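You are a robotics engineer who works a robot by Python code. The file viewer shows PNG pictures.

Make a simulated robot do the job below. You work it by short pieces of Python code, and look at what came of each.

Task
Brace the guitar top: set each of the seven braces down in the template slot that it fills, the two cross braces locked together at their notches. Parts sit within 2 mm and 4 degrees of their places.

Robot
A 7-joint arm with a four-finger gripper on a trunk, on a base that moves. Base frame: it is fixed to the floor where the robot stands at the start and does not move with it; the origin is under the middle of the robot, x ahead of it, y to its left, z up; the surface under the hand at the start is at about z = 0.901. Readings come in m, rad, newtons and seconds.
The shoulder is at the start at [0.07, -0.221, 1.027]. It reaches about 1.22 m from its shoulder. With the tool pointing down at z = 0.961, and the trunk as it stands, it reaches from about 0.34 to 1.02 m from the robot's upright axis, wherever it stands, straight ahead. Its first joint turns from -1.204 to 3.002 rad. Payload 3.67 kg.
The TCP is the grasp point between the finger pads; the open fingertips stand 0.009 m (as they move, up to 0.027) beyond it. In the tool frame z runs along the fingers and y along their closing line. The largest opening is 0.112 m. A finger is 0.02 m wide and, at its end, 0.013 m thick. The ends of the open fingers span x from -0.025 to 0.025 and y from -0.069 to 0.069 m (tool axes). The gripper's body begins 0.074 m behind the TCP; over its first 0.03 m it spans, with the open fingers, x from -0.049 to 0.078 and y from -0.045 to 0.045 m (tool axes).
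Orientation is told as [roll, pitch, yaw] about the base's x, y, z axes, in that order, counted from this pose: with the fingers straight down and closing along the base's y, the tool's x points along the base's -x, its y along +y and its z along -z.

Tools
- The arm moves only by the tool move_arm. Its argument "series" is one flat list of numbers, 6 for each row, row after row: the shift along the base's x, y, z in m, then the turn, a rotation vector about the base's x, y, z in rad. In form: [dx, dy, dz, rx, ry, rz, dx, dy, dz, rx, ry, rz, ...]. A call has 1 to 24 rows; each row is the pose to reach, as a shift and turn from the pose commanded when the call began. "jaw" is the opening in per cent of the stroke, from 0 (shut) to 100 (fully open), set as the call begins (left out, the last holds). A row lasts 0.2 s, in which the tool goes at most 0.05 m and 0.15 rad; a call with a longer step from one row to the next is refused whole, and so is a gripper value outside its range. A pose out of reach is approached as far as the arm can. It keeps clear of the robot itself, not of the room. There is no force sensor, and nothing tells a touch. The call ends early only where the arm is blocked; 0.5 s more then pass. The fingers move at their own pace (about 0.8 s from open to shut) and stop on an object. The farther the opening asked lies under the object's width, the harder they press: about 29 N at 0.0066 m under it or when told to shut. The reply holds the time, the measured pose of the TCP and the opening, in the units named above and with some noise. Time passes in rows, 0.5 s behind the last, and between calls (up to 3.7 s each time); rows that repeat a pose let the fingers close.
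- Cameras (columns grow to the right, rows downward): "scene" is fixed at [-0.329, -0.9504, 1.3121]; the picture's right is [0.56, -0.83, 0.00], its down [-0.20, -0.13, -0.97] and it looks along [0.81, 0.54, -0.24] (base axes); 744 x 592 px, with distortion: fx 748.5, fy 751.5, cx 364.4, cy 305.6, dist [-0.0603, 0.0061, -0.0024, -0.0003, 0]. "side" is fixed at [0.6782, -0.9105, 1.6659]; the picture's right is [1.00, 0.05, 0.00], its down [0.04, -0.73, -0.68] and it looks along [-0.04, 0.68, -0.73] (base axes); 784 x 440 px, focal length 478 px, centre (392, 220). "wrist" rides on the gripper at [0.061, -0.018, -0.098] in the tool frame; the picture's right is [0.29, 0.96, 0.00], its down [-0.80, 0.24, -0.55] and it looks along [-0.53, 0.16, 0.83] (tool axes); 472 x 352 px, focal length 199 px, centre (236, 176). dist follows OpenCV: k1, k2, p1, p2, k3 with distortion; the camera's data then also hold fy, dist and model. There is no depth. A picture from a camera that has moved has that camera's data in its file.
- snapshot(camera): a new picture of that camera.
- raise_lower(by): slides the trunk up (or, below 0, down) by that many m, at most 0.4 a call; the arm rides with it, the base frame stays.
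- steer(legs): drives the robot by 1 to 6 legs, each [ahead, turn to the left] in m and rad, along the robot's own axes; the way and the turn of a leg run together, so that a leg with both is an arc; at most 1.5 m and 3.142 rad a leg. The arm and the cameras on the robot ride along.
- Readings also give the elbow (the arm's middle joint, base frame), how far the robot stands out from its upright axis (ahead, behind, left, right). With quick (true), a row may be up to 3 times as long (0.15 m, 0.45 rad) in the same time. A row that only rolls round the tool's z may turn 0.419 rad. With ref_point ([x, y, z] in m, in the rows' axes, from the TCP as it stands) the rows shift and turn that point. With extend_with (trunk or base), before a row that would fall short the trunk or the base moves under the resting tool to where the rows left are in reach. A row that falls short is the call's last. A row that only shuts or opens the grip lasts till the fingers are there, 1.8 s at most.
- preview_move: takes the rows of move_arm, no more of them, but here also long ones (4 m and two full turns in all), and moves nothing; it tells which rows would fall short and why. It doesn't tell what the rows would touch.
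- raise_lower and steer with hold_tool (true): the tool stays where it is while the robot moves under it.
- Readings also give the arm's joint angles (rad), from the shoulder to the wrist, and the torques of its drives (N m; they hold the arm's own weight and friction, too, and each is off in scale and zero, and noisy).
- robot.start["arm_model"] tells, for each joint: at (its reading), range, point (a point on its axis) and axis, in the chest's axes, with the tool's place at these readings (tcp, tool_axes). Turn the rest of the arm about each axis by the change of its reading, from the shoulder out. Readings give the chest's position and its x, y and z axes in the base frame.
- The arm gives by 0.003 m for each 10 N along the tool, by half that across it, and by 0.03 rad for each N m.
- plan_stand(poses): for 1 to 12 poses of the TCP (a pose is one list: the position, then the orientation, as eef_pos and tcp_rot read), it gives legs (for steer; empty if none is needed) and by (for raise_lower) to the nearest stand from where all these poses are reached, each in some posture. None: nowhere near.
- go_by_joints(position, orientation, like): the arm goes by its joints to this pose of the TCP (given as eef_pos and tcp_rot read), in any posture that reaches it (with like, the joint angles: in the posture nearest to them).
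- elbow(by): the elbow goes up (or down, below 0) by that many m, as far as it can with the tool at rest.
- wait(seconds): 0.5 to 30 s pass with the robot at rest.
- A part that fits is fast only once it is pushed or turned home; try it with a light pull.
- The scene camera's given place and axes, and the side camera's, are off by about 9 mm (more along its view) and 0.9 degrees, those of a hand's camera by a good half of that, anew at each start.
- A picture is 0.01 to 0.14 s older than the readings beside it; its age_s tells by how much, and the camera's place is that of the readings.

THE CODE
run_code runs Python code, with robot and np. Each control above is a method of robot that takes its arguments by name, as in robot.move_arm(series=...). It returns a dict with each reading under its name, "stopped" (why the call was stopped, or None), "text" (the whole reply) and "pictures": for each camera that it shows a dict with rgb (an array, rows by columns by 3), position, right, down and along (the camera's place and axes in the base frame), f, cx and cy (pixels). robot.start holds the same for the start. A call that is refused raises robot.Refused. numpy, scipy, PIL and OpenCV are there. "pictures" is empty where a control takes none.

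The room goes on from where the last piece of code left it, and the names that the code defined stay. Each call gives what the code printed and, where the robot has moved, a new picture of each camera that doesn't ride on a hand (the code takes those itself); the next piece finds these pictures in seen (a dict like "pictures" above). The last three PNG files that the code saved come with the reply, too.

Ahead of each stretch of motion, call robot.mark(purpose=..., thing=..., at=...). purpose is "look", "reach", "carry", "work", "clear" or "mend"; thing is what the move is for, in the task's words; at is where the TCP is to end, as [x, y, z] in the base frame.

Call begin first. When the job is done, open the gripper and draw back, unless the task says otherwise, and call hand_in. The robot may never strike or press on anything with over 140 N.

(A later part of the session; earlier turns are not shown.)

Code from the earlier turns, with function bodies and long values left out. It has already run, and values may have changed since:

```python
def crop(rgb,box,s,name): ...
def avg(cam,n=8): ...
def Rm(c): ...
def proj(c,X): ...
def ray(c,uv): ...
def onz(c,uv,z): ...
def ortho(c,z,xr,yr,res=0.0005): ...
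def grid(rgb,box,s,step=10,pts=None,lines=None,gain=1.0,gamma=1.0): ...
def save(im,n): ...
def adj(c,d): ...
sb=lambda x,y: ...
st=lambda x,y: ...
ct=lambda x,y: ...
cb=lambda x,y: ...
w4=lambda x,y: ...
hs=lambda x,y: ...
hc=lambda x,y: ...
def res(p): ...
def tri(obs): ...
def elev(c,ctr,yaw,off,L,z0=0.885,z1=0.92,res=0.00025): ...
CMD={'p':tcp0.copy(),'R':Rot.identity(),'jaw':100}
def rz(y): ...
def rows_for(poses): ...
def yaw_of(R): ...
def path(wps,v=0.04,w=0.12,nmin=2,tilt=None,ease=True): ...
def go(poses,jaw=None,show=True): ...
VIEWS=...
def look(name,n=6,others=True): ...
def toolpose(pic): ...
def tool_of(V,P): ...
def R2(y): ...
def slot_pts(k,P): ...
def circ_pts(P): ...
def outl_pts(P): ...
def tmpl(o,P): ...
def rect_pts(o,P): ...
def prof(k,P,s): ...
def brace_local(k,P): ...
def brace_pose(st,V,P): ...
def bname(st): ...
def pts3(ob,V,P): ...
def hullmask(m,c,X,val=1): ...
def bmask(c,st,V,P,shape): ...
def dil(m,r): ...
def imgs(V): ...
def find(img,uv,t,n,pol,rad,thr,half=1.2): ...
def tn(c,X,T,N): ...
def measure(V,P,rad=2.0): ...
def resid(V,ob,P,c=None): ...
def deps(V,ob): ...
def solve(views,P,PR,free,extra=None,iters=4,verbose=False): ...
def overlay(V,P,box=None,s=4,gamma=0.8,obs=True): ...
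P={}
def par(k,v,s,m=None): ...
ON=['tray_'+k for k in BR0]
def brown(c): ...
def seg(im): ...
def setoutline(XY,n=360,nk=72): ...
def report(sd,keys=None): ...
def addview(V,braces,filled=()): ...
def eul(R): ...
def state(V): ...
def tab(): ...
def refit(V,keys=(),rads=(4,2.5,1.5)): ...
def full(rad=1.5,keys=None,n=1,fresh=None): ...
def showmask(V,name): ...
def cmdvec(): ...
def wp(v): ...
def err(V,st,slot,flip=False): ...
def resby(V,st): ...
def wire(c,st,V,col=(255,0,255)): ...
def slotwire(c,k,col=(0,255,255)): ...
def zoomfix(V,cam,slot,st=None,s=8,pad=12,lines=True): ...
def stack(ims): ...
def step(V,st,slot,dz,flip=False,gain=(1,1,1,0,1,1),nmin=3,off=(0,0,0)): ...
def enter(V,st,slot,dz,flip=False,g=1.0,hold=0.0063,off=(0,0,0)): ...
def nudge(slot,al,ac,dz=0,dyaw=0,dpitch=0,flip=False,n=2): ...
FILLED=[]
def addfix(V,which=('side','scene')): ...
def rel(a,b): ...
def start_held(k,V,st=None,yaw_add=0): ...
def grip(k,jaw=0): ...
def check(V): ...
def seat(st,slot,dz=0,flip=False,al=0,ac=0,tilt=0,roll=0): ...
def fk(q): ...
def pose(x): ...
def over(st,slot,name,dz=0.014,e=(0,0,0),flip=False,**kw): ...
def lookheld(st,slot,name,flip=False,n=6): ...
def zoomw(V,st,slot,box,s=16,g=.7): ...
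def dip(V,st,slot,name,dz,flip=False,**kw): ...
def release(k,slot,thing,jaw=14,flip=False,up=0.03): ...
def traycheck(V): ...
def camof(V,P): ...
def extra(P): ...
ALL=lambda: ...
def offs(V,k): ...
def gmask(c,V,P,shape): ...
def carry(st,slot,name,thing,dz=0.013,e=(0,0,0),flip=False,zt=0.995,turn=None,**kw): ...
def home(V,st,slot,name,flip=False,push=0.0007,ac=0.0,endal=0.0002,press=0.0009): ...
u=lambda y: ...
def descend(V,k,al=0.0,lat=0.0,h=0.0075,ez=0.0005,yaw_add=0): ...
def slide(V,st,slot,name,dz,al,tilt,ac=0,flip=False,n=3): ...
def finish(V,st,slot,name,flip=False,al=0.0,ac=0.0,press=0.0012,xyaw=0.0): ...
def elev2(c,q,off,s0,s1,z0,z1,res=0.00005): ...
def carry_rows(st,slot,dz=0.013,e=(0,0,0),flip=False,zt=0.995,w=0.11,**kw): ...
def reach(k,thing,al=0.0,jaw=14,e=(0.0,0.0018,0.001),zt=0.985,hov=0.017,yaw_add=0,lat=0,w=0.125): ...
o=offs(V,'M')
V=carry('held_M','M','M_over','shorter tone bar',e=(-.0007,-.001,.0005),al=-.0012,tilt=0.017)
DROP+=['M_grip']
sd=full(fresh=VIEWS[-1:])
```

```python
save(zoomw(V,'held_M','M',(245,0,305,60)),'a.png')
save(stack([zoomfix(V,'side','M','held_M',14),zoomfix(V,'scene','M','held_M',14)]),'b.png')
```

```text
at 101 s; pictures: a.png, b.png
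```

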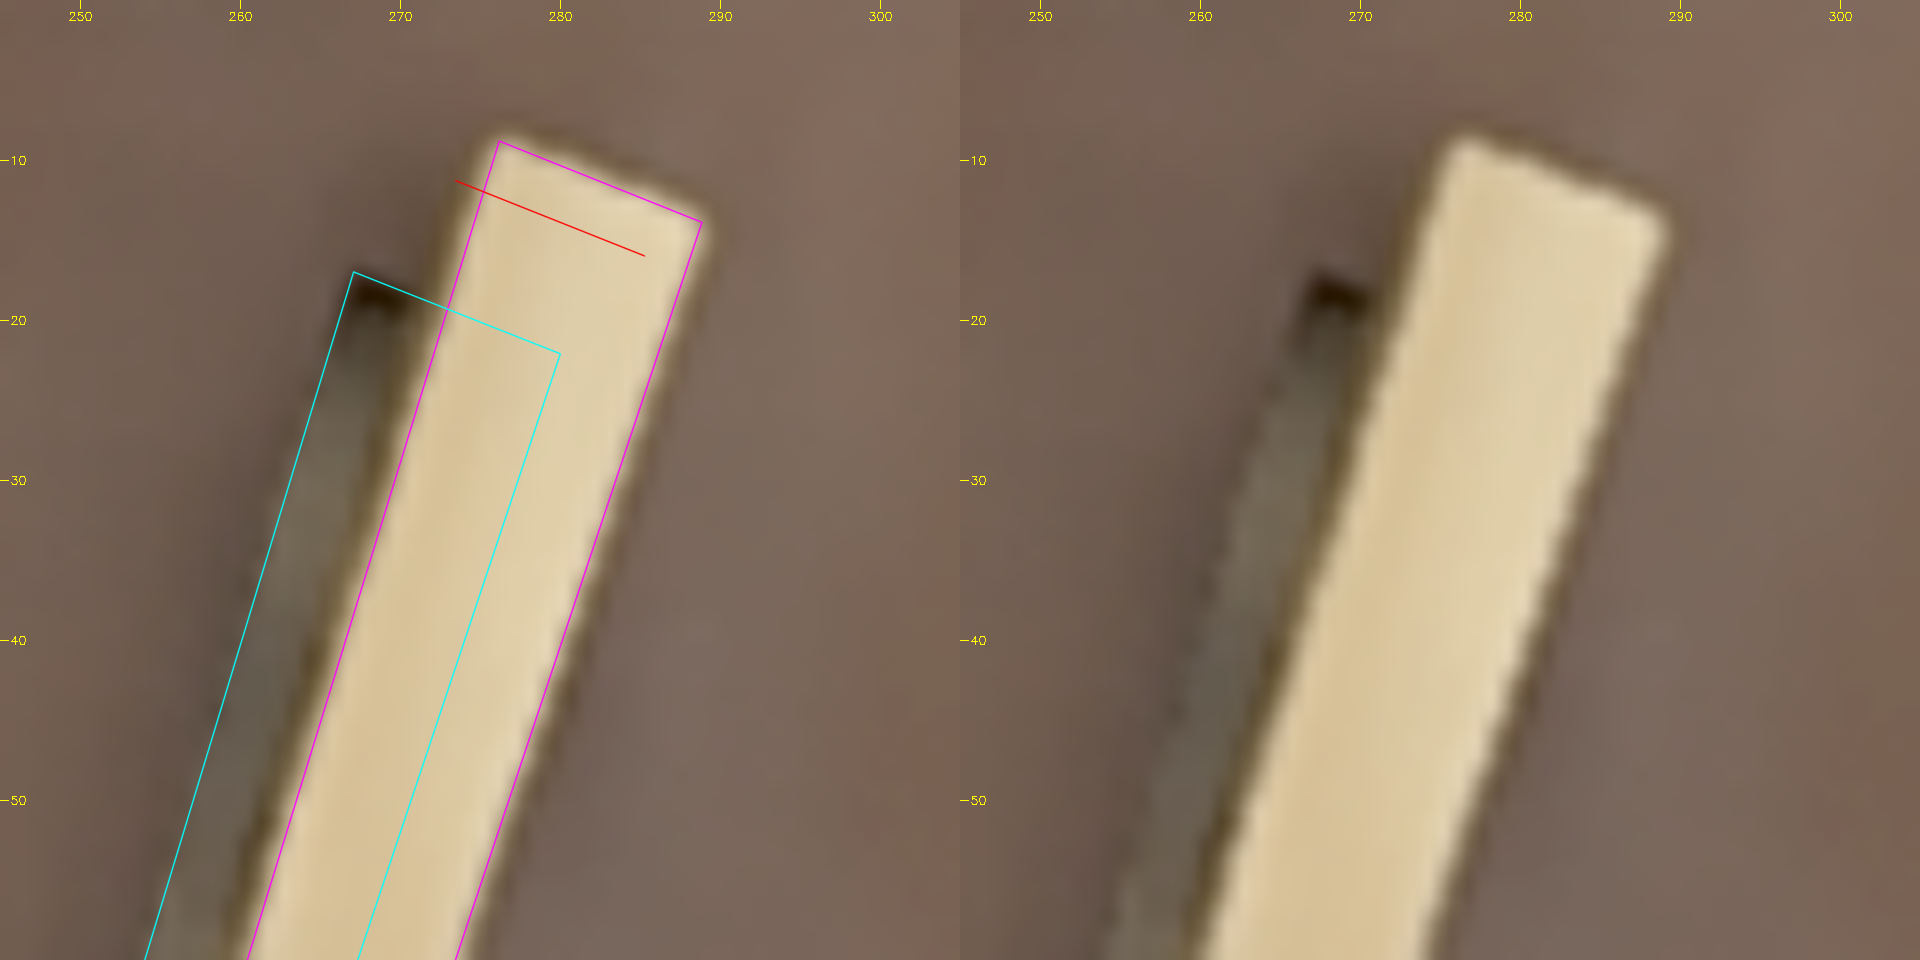

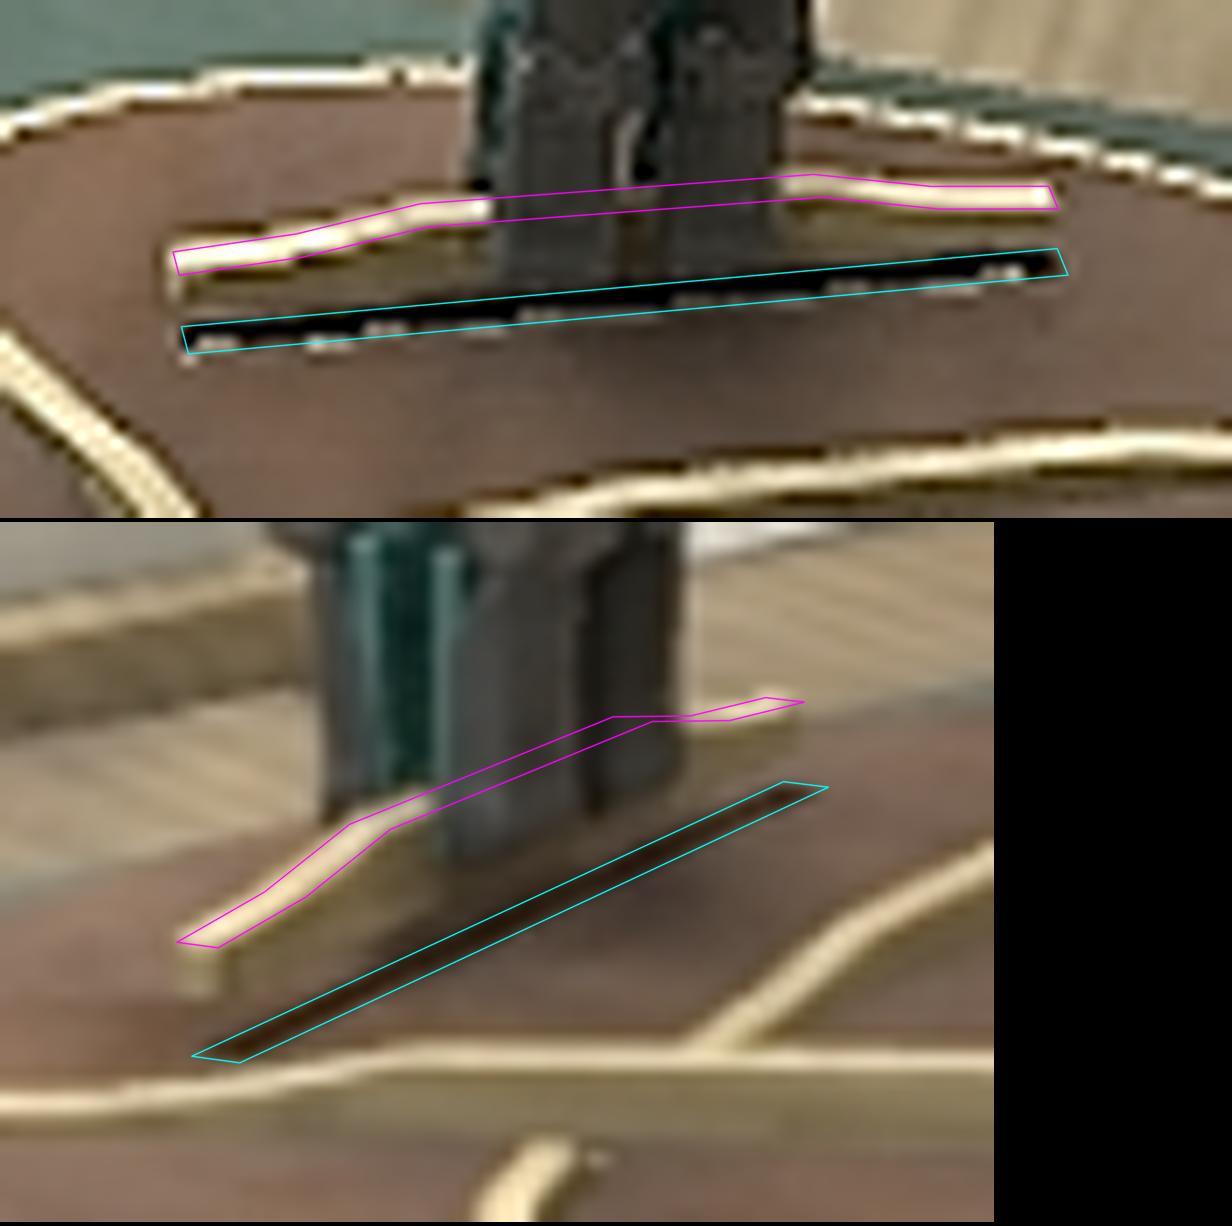

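```python
V=dip(V,'held_M','M','M_dip',0.0043,al=-.0012,ac=-.0002,tilt=0.018)
save(zoomw(V,'held_M','M',(245,0,305,60)),'a.png')
save(stack([zoomfix(V,'side','M','held_M',14),zoomfix(V,'scene','M','held_M',14)]),'b.png')
```

```text
step [ 1.6  -1.09 -7.75  0.   -0.58 -3.26]
t 102.3 cmd [0.7455 0.0564 0.9405] [-0.      0.0179  0.1911] read [0.7442, 0.0573, 0.9421] [0.001, 0.018, 0.189] open 0.0072 
  q [2.41, 0.056, 0.644, 1.609, -0.529, -1.018, 0.599] tq [40.72, 8.38, 9.15, -12.42, -0.26, 0.24, 0.17]
M_dip 197 0.7
 along -0.25 | across near -0.87 mid -1.41 far -1.95 | above floor near 7.77 mid 6.41 far 5.04
 state-cmd [-1.1 -1.1  1.7  1.7  0.4 -2.9]
at 102 s; pictures: scene, side, a.png, b.png
```

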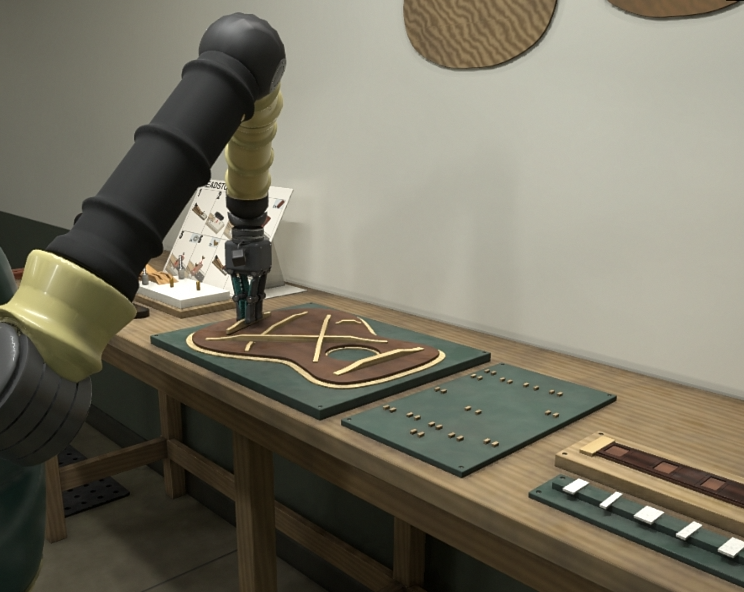

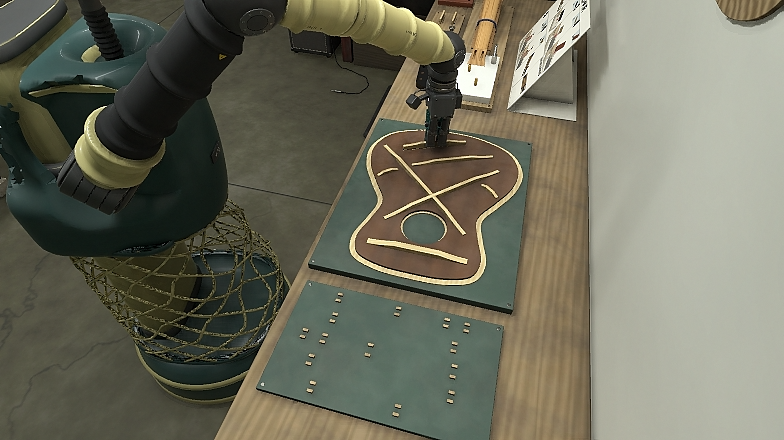

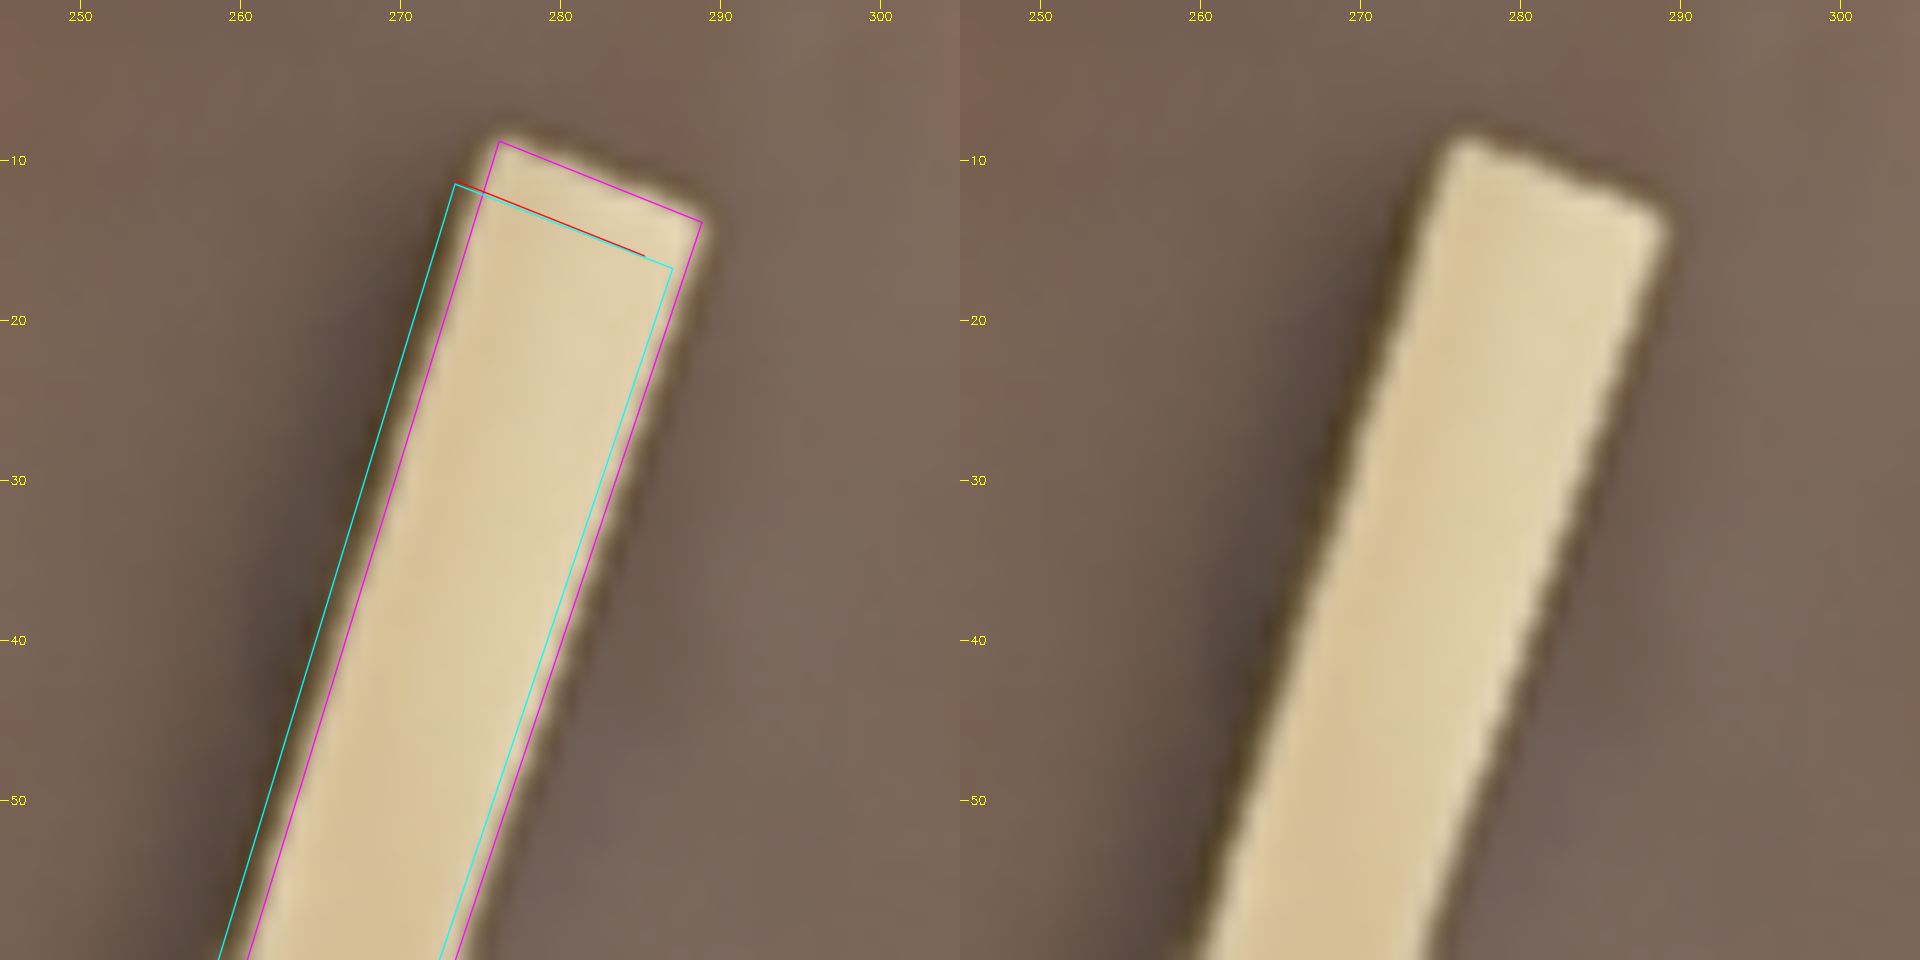

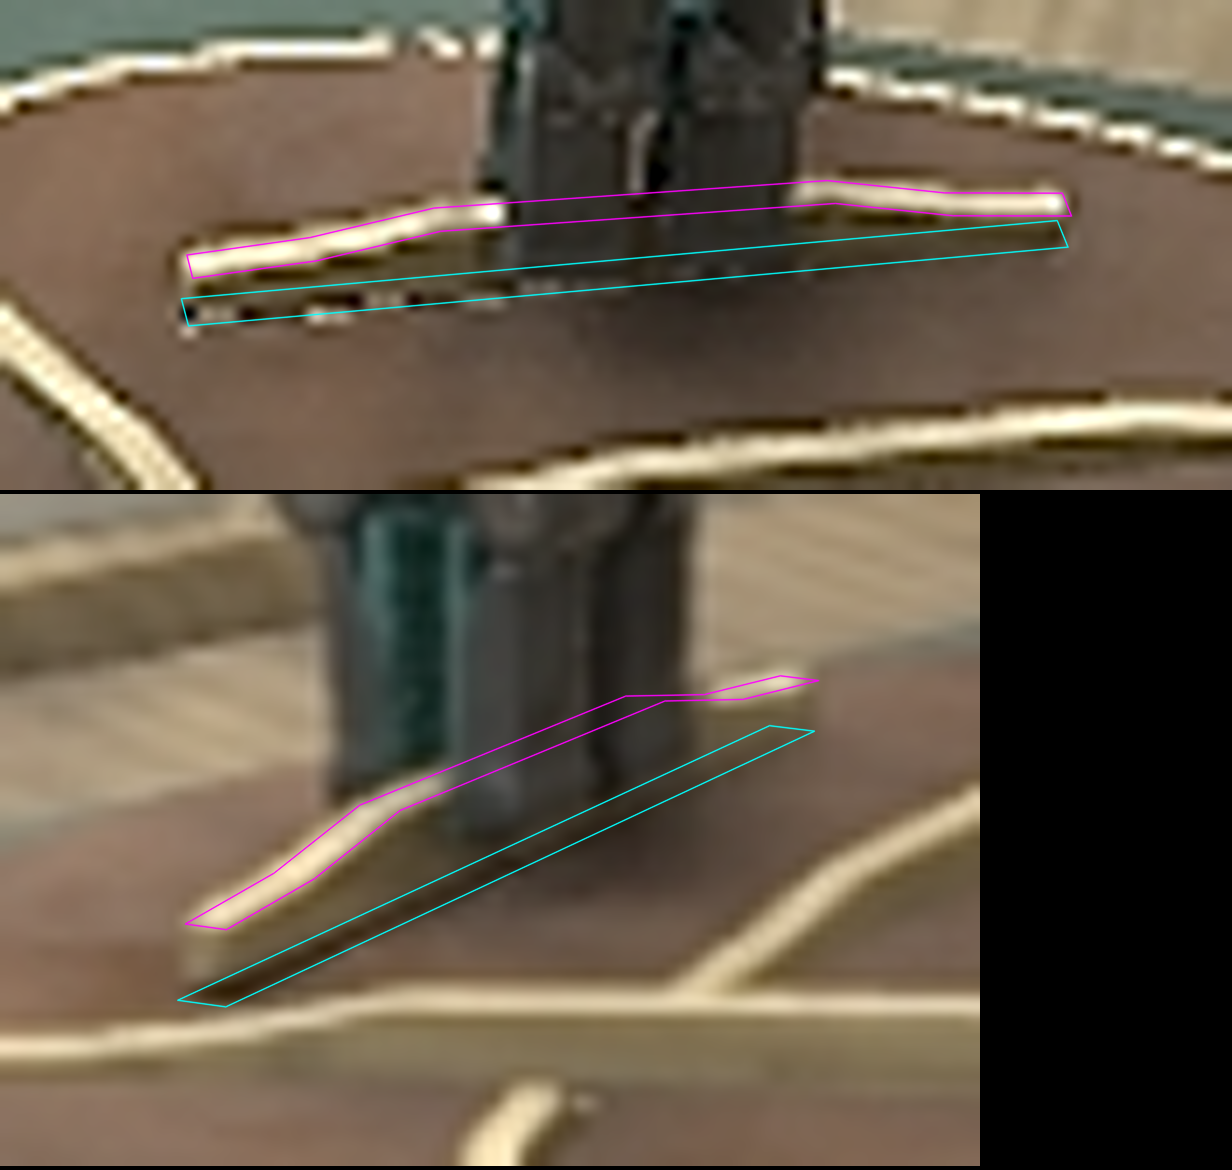

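```python
nudge('M',-0.4,1.5,-0.7,dyaw=5,n=3)
V=lookheld('held_M','M','M_dip2')
save(stack([zoomfix(V,'side','M','held_M',14),zoomfix(V,'scene','M','held_M',14)]),'b.png')
```

```text
t 103.0 cmd [0.7448 0.0578 0.9398] [-0.      0.0179  0.1961] read [0.7442, 0.0597, 0.9411] [0.002, 0.017, 0.195] open 0.0072 
  q [2.409, 0.054, 0.646, 1.607, -0.531, -1.018, 0.593] tq [42.48, 7.57, 9.74, -12.23, -0.09, 0.39, 0.12]
M_dip2 195 0.73
 along 0.12 | across near -0.04 mid 0.11 far 0.25 | above floor near 6.49 mid 5.08 far 3.66
 state-cmd [-0.3 -0.9  1.1  1.5  1.   0.6]
at 103 s; pictures: scene, side, b.png
```

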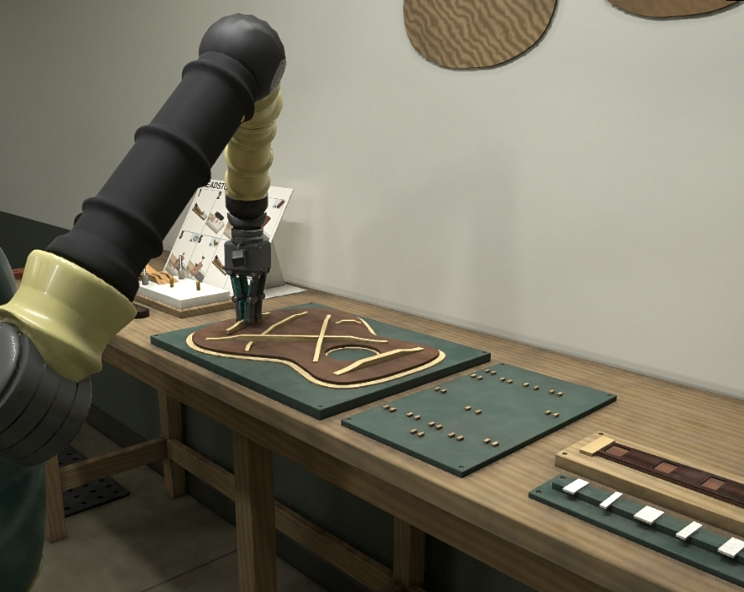

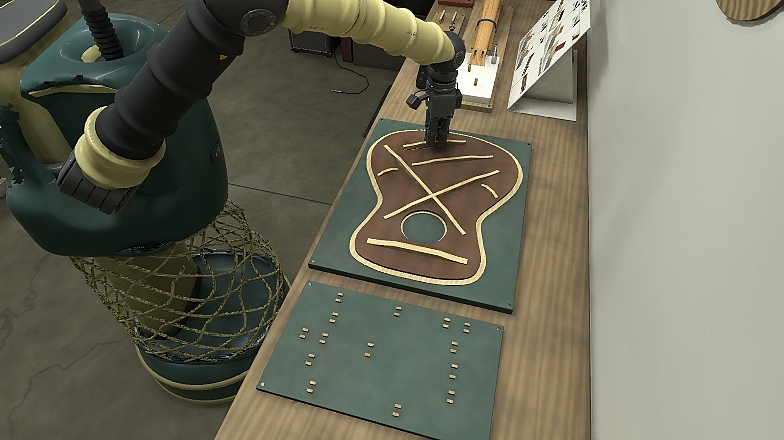

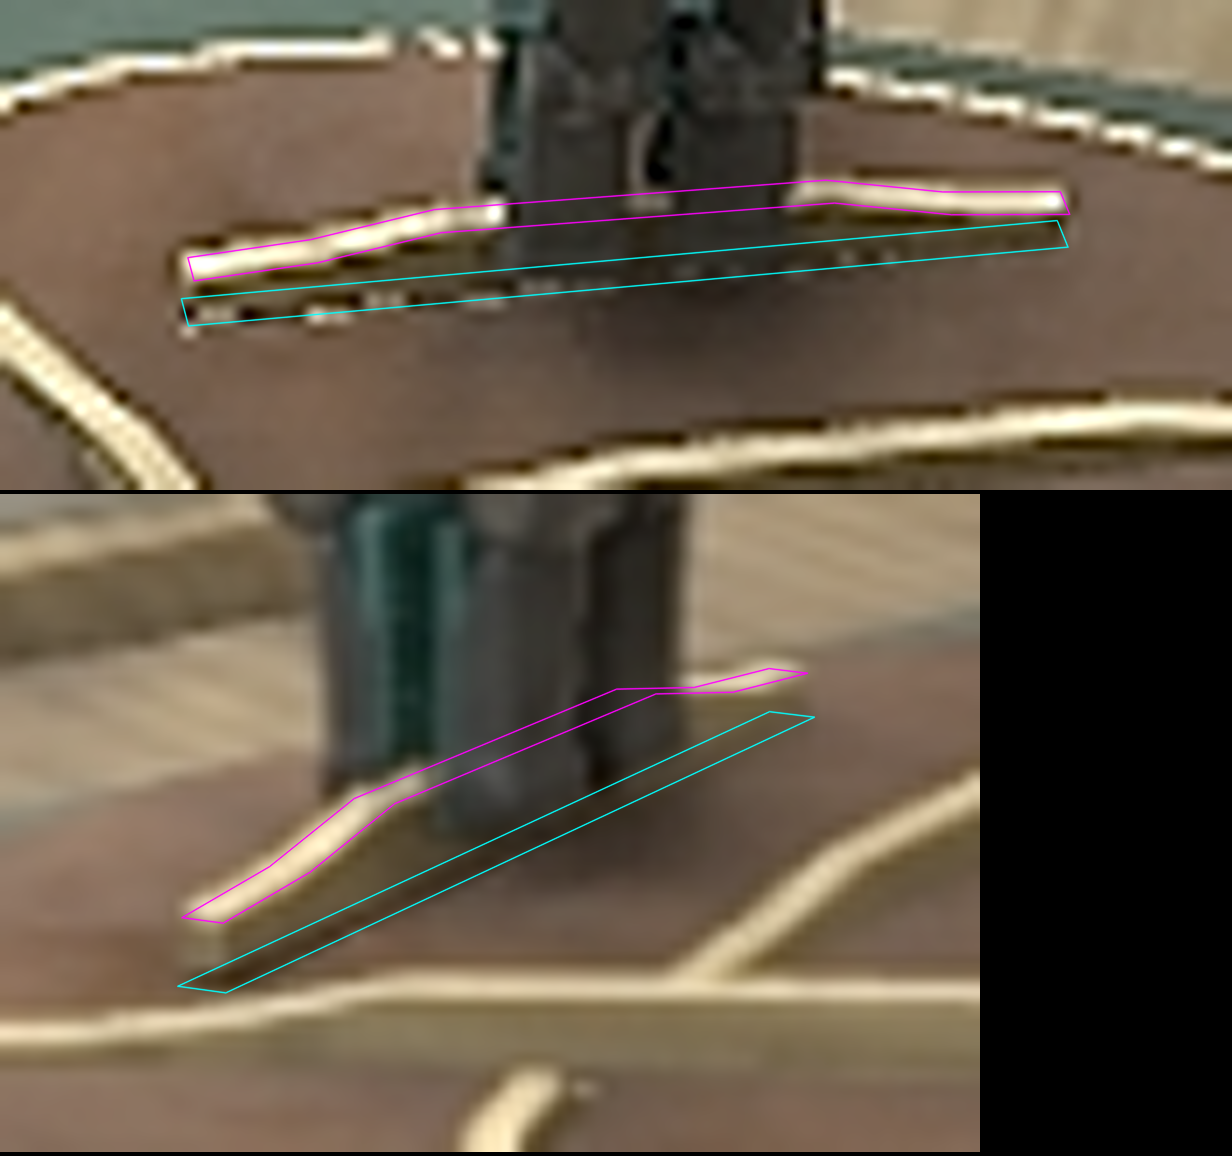

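```python
V=home(V,'held_M','M','M_seat',press=0.0015,push=0.0005,endal=0.0001)
save(zoomw(V,'held_M','M',(245,0,305,60)),'a.png')
save(stack([zoomfix(V,'side','M','held_M',14),zoomfix(V,'scene','M','held_M',14)]),'b.png')
```

```text
t 104.6 cmd [0.7442 0.0577 0.9332] [-0.      0.0004  0.1943] read [0.7434, 0.0588, 0.9339] [-0.001, 0.0, 0.195] open 0.0072 
  q [2.412, 0.049, 0.637, 1.627, -0.539, -0.986, 0.604] tq [41.62, 8.35, 9.25, -11.68, -0.33, 0.07, 0.17]
M_seat 186 0.74
 along -0.61 | across near 0.18 mid 0.20 far 0.23 | above floor near -0.91 mid -0.91 far -0.92
 state-cmd [-1.1 -0.8  1.7 -1.5  1.1  0.9]
at 105 s; pictures: scene, side, a.png, b.png
```

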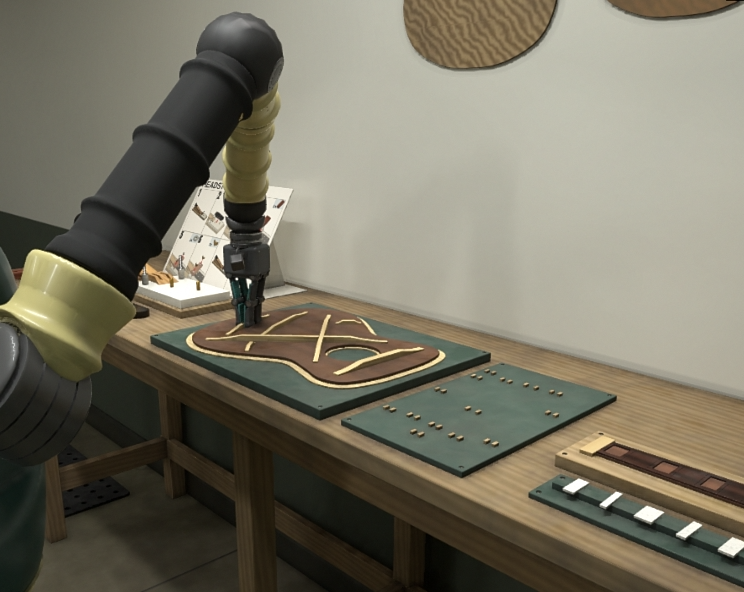

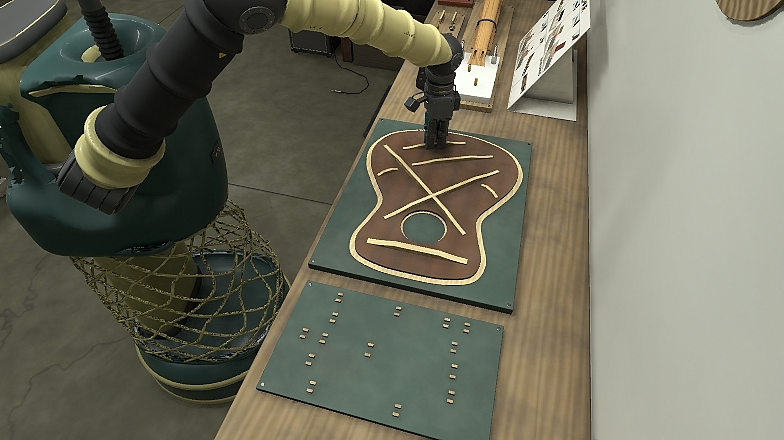

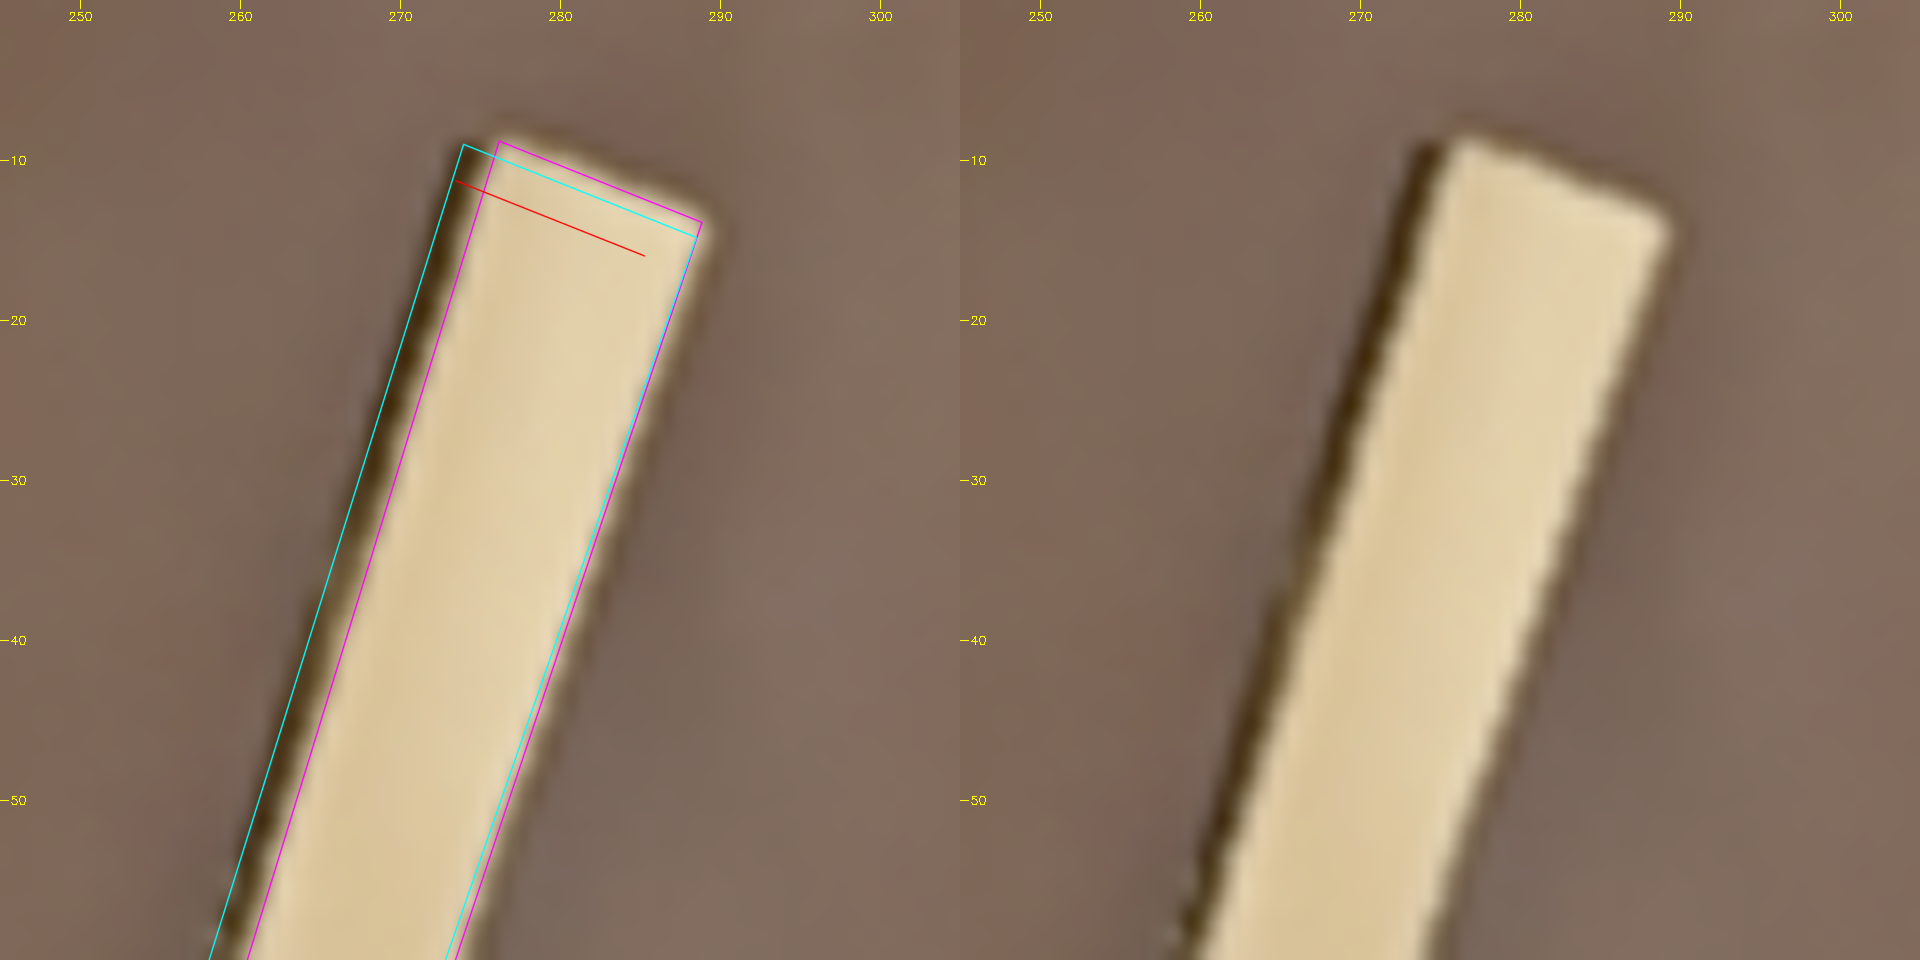

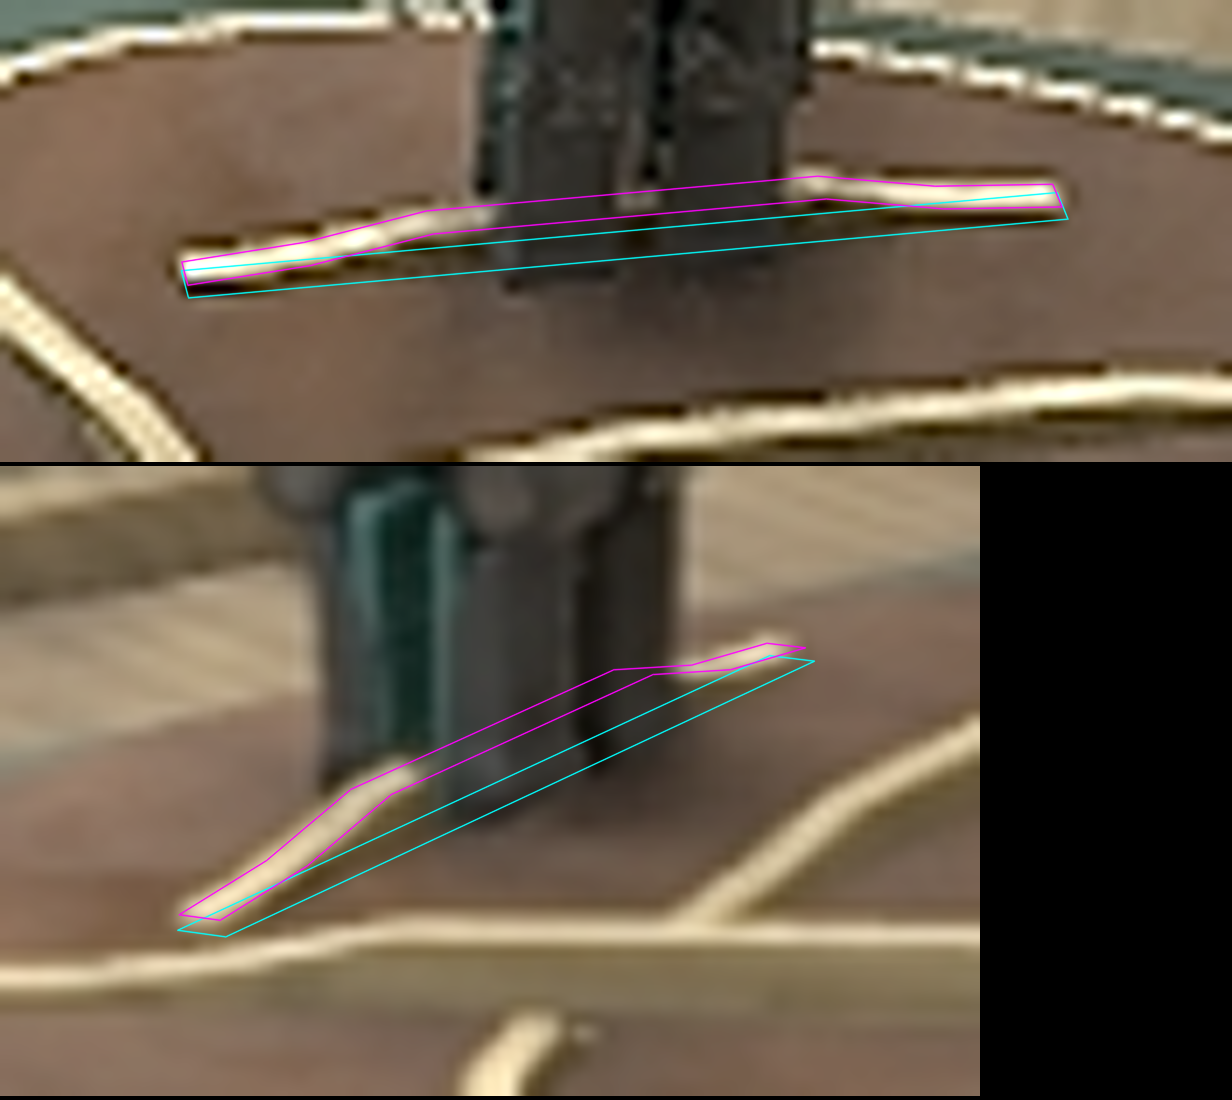

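```python
V=release('M','M','shorter tone bar')
save(overlay(V,P),'a.png')
save(stack([zoomfix(V,'side','M','set_M',14),zoomfix(V,'scene','M','set_M',14)]),'b.png')
```

```text
t 107.0 cmd [0.7442 0.0577 0.9632] [-0.      0.0004  0.1943] read [0.7441, 0.0606, 0.9644] [-0.001, 0.0, 0.195] open 0.0157 
  q [2.435, 0.063, 0.658, 1.607, -0.532, -1.035, 0.599] tq [40.97, 9.11, 9.07, -12.91, -0.52, 0.27, 0.18]
M_off 263 0.65
M_off 261 0.57
 along -0.67 | across near 0.23 mid 0.24 far 0.25 | above floor near -0.96 mid -0.80 far -0.64
at 107 s; pictures: scene, side, a.png, b.png
```

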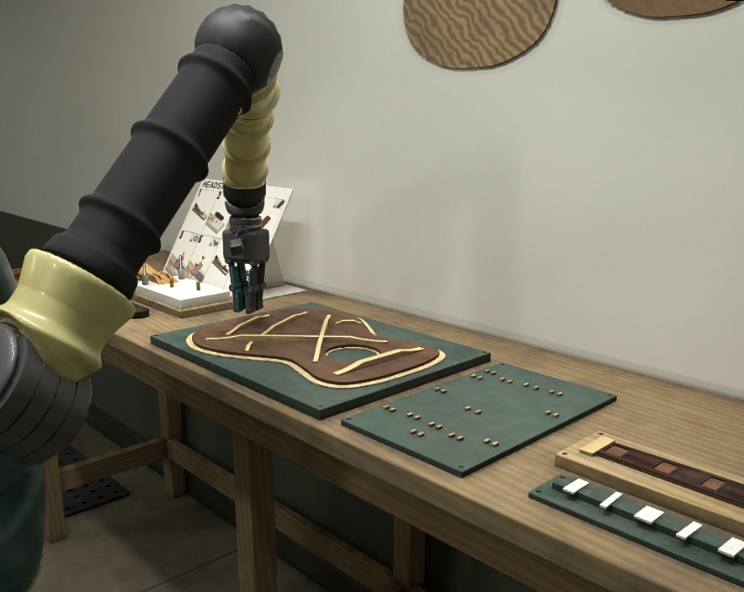

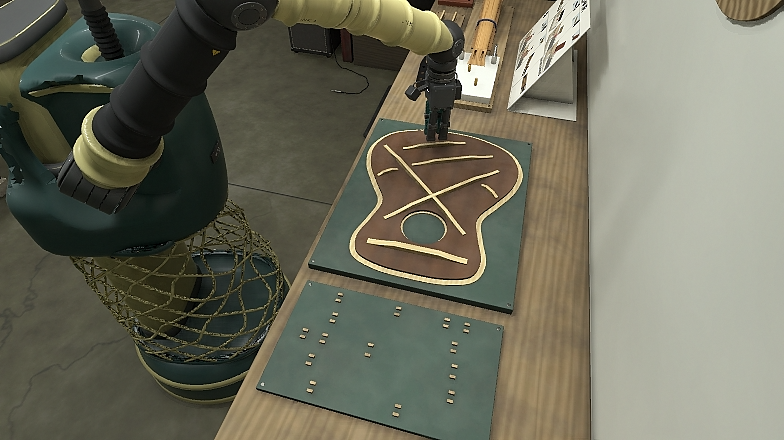

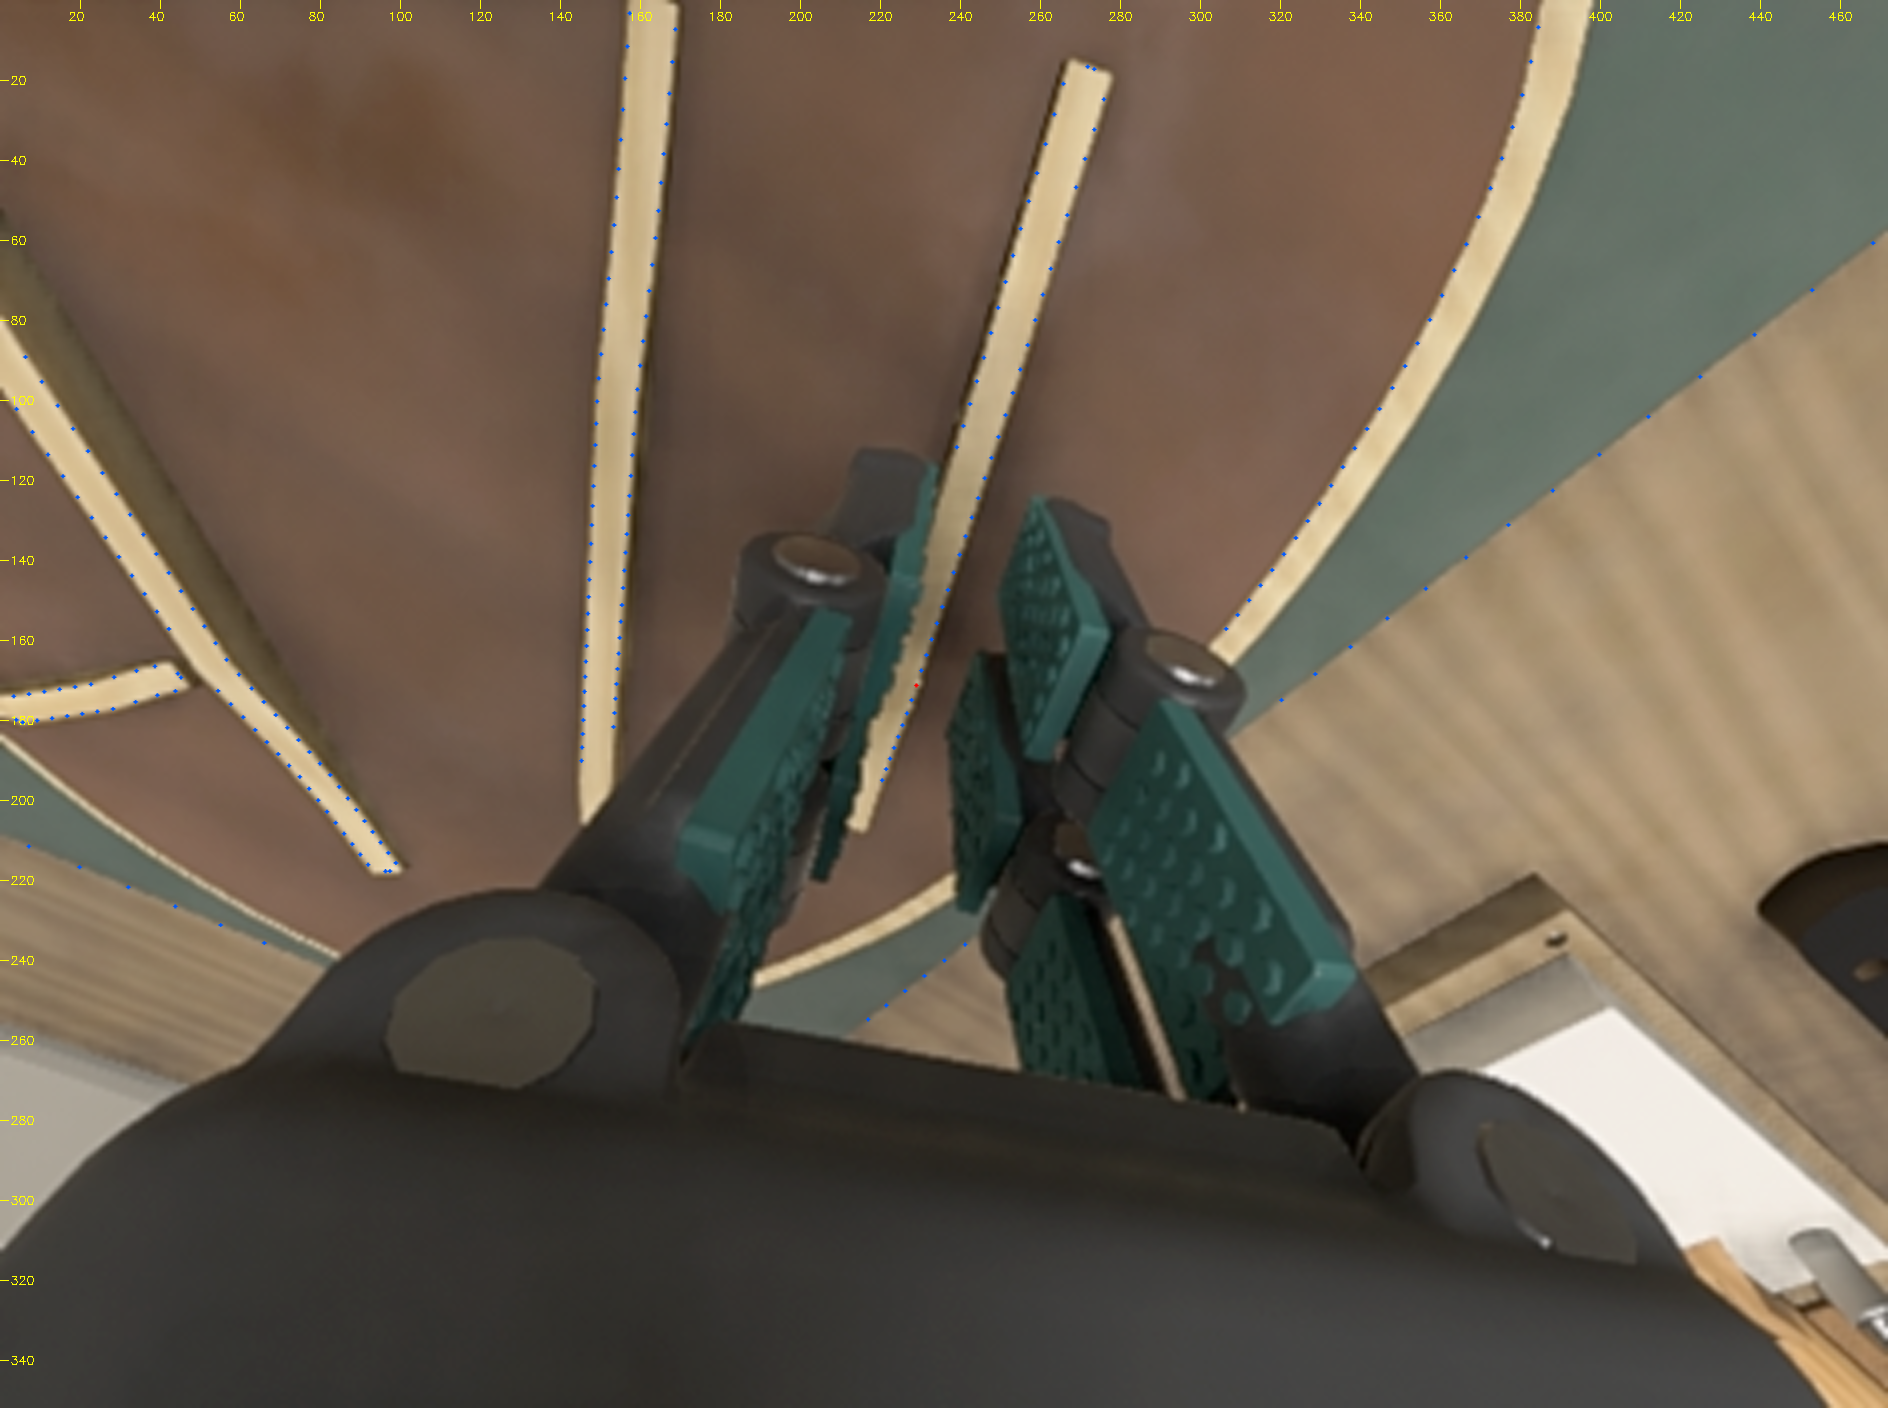

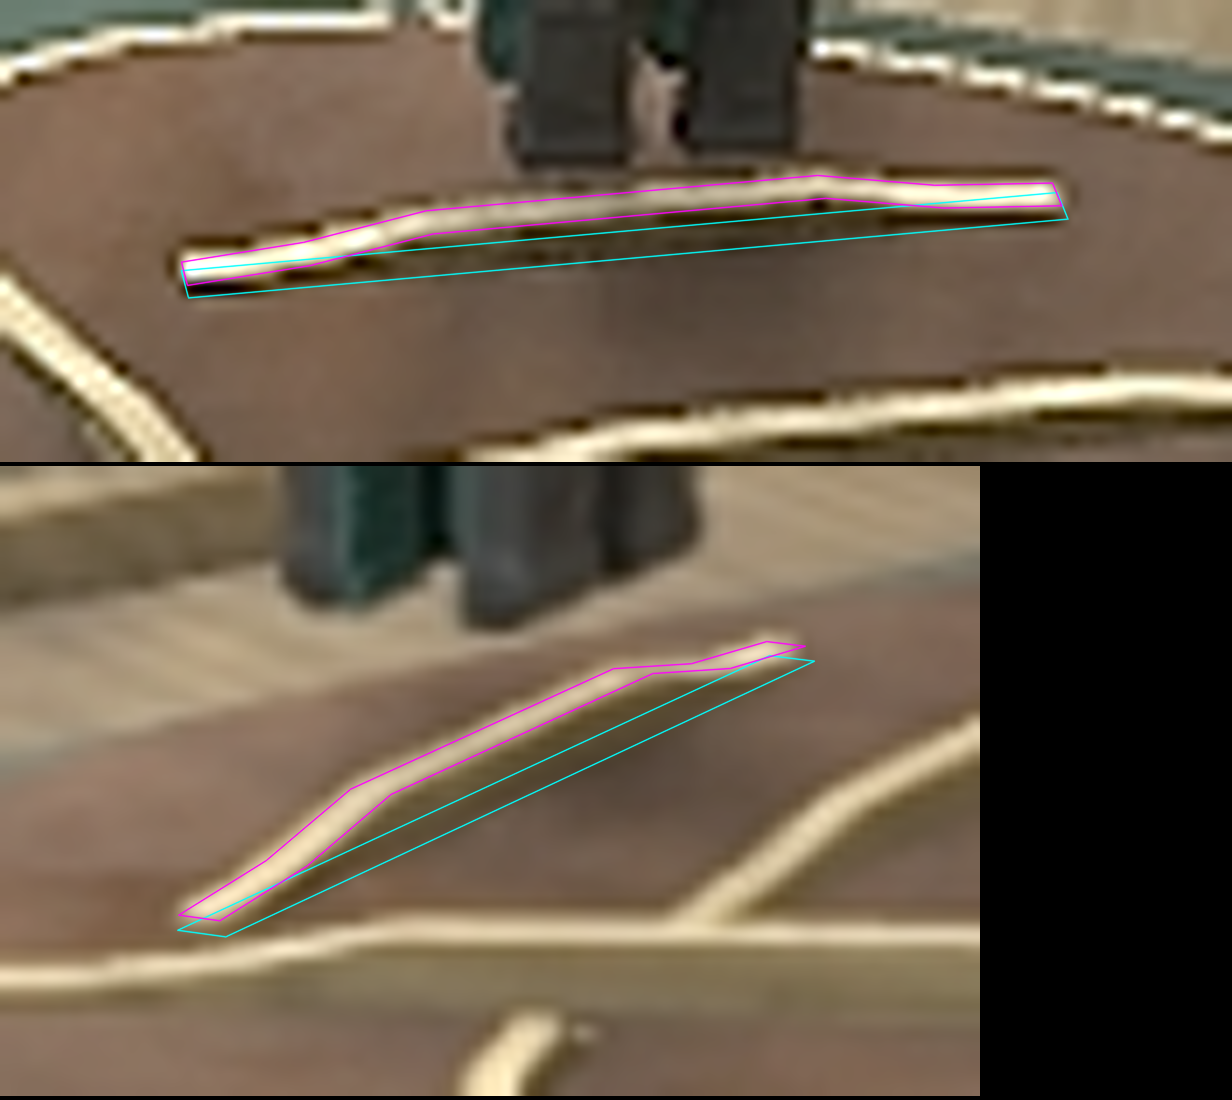

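```python
tgt=(0.67,-0.07,1.12)
robot.mark(purpose='clear',thing='guitar top',at=list(tgt))
c0=cmdvec()
ps=path([(c0[0]-0.004,c0[1]-0.006,c0[2]+0.04,c0[5]-0.01),(*tgt,0.0)],v=0.04,w=0.11)
print(len(ps),robot.preview_move(series=rows_for(ps))['text'])
go(ps,jaw=100)
V=look('final'); addview(V,ON,FILLED); refit(V)
save(overlay(V,P),'a.png')
PAIRS=[('W','W',False),('s2','F',False),('s1','G',False),('L','L',False),('A','XA',False),('B','XB',True),('M','M',False)]
for k,s,f in PAIRS:
    print(k,s,end=':'); err(V,'set_'+k,s,f)
```

```text
8 every row is in reach
t 109.1 cmd [ 0.67 -0.07  1.12] [-0.      0.0004  0.    ] read [0.6693, -0.0689, 1.1217] [-0.002, 0.002, 0.005] open 0.1116 
  q [2.738, 0.269, 0.59, 1.758, -0.468, -1.213, 0.66] tq [32.19, 1.23, 8.97, -14.3, -0.36, 0.22, 0.24]
final 901 0.58
W W: along 0.27 | across near -0.21 mid -0.11 far -0.01 | above floor near -1.02 mid -0.95 far -0.89
s2 F: along 0.65 | across near -0.39 mid -0.27 far -0.14 | above floor near -0.71 mid -0.70 far -0.69
s1 G: along 0.23 | across near -0.42 mid -0.41 far -0.40 | above floor near -0.75 mid -0.73 far -0.70
L L: along -0.27 | across near 0.32 mid 0.40 far 0.49 | above floor near -0.75 mid -0.75 far -0.75
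A XA: along 0.21 | across near -0.46 mid -0.40 far -0.33 | above floor near -1.08 mid -0.98 far -0.88
B XB: along 0.53 | across near 0.29 mid 0.25 far 0.20 | above floor near -0.82 mid -0.72 far -0.63
M M: along -0.67 | across near 0.23 mid 0.24 far 0.25 | above floor near -0.96 mid -0.80 far -0.64
at 109 s; pictures: scene, side, a.png
```

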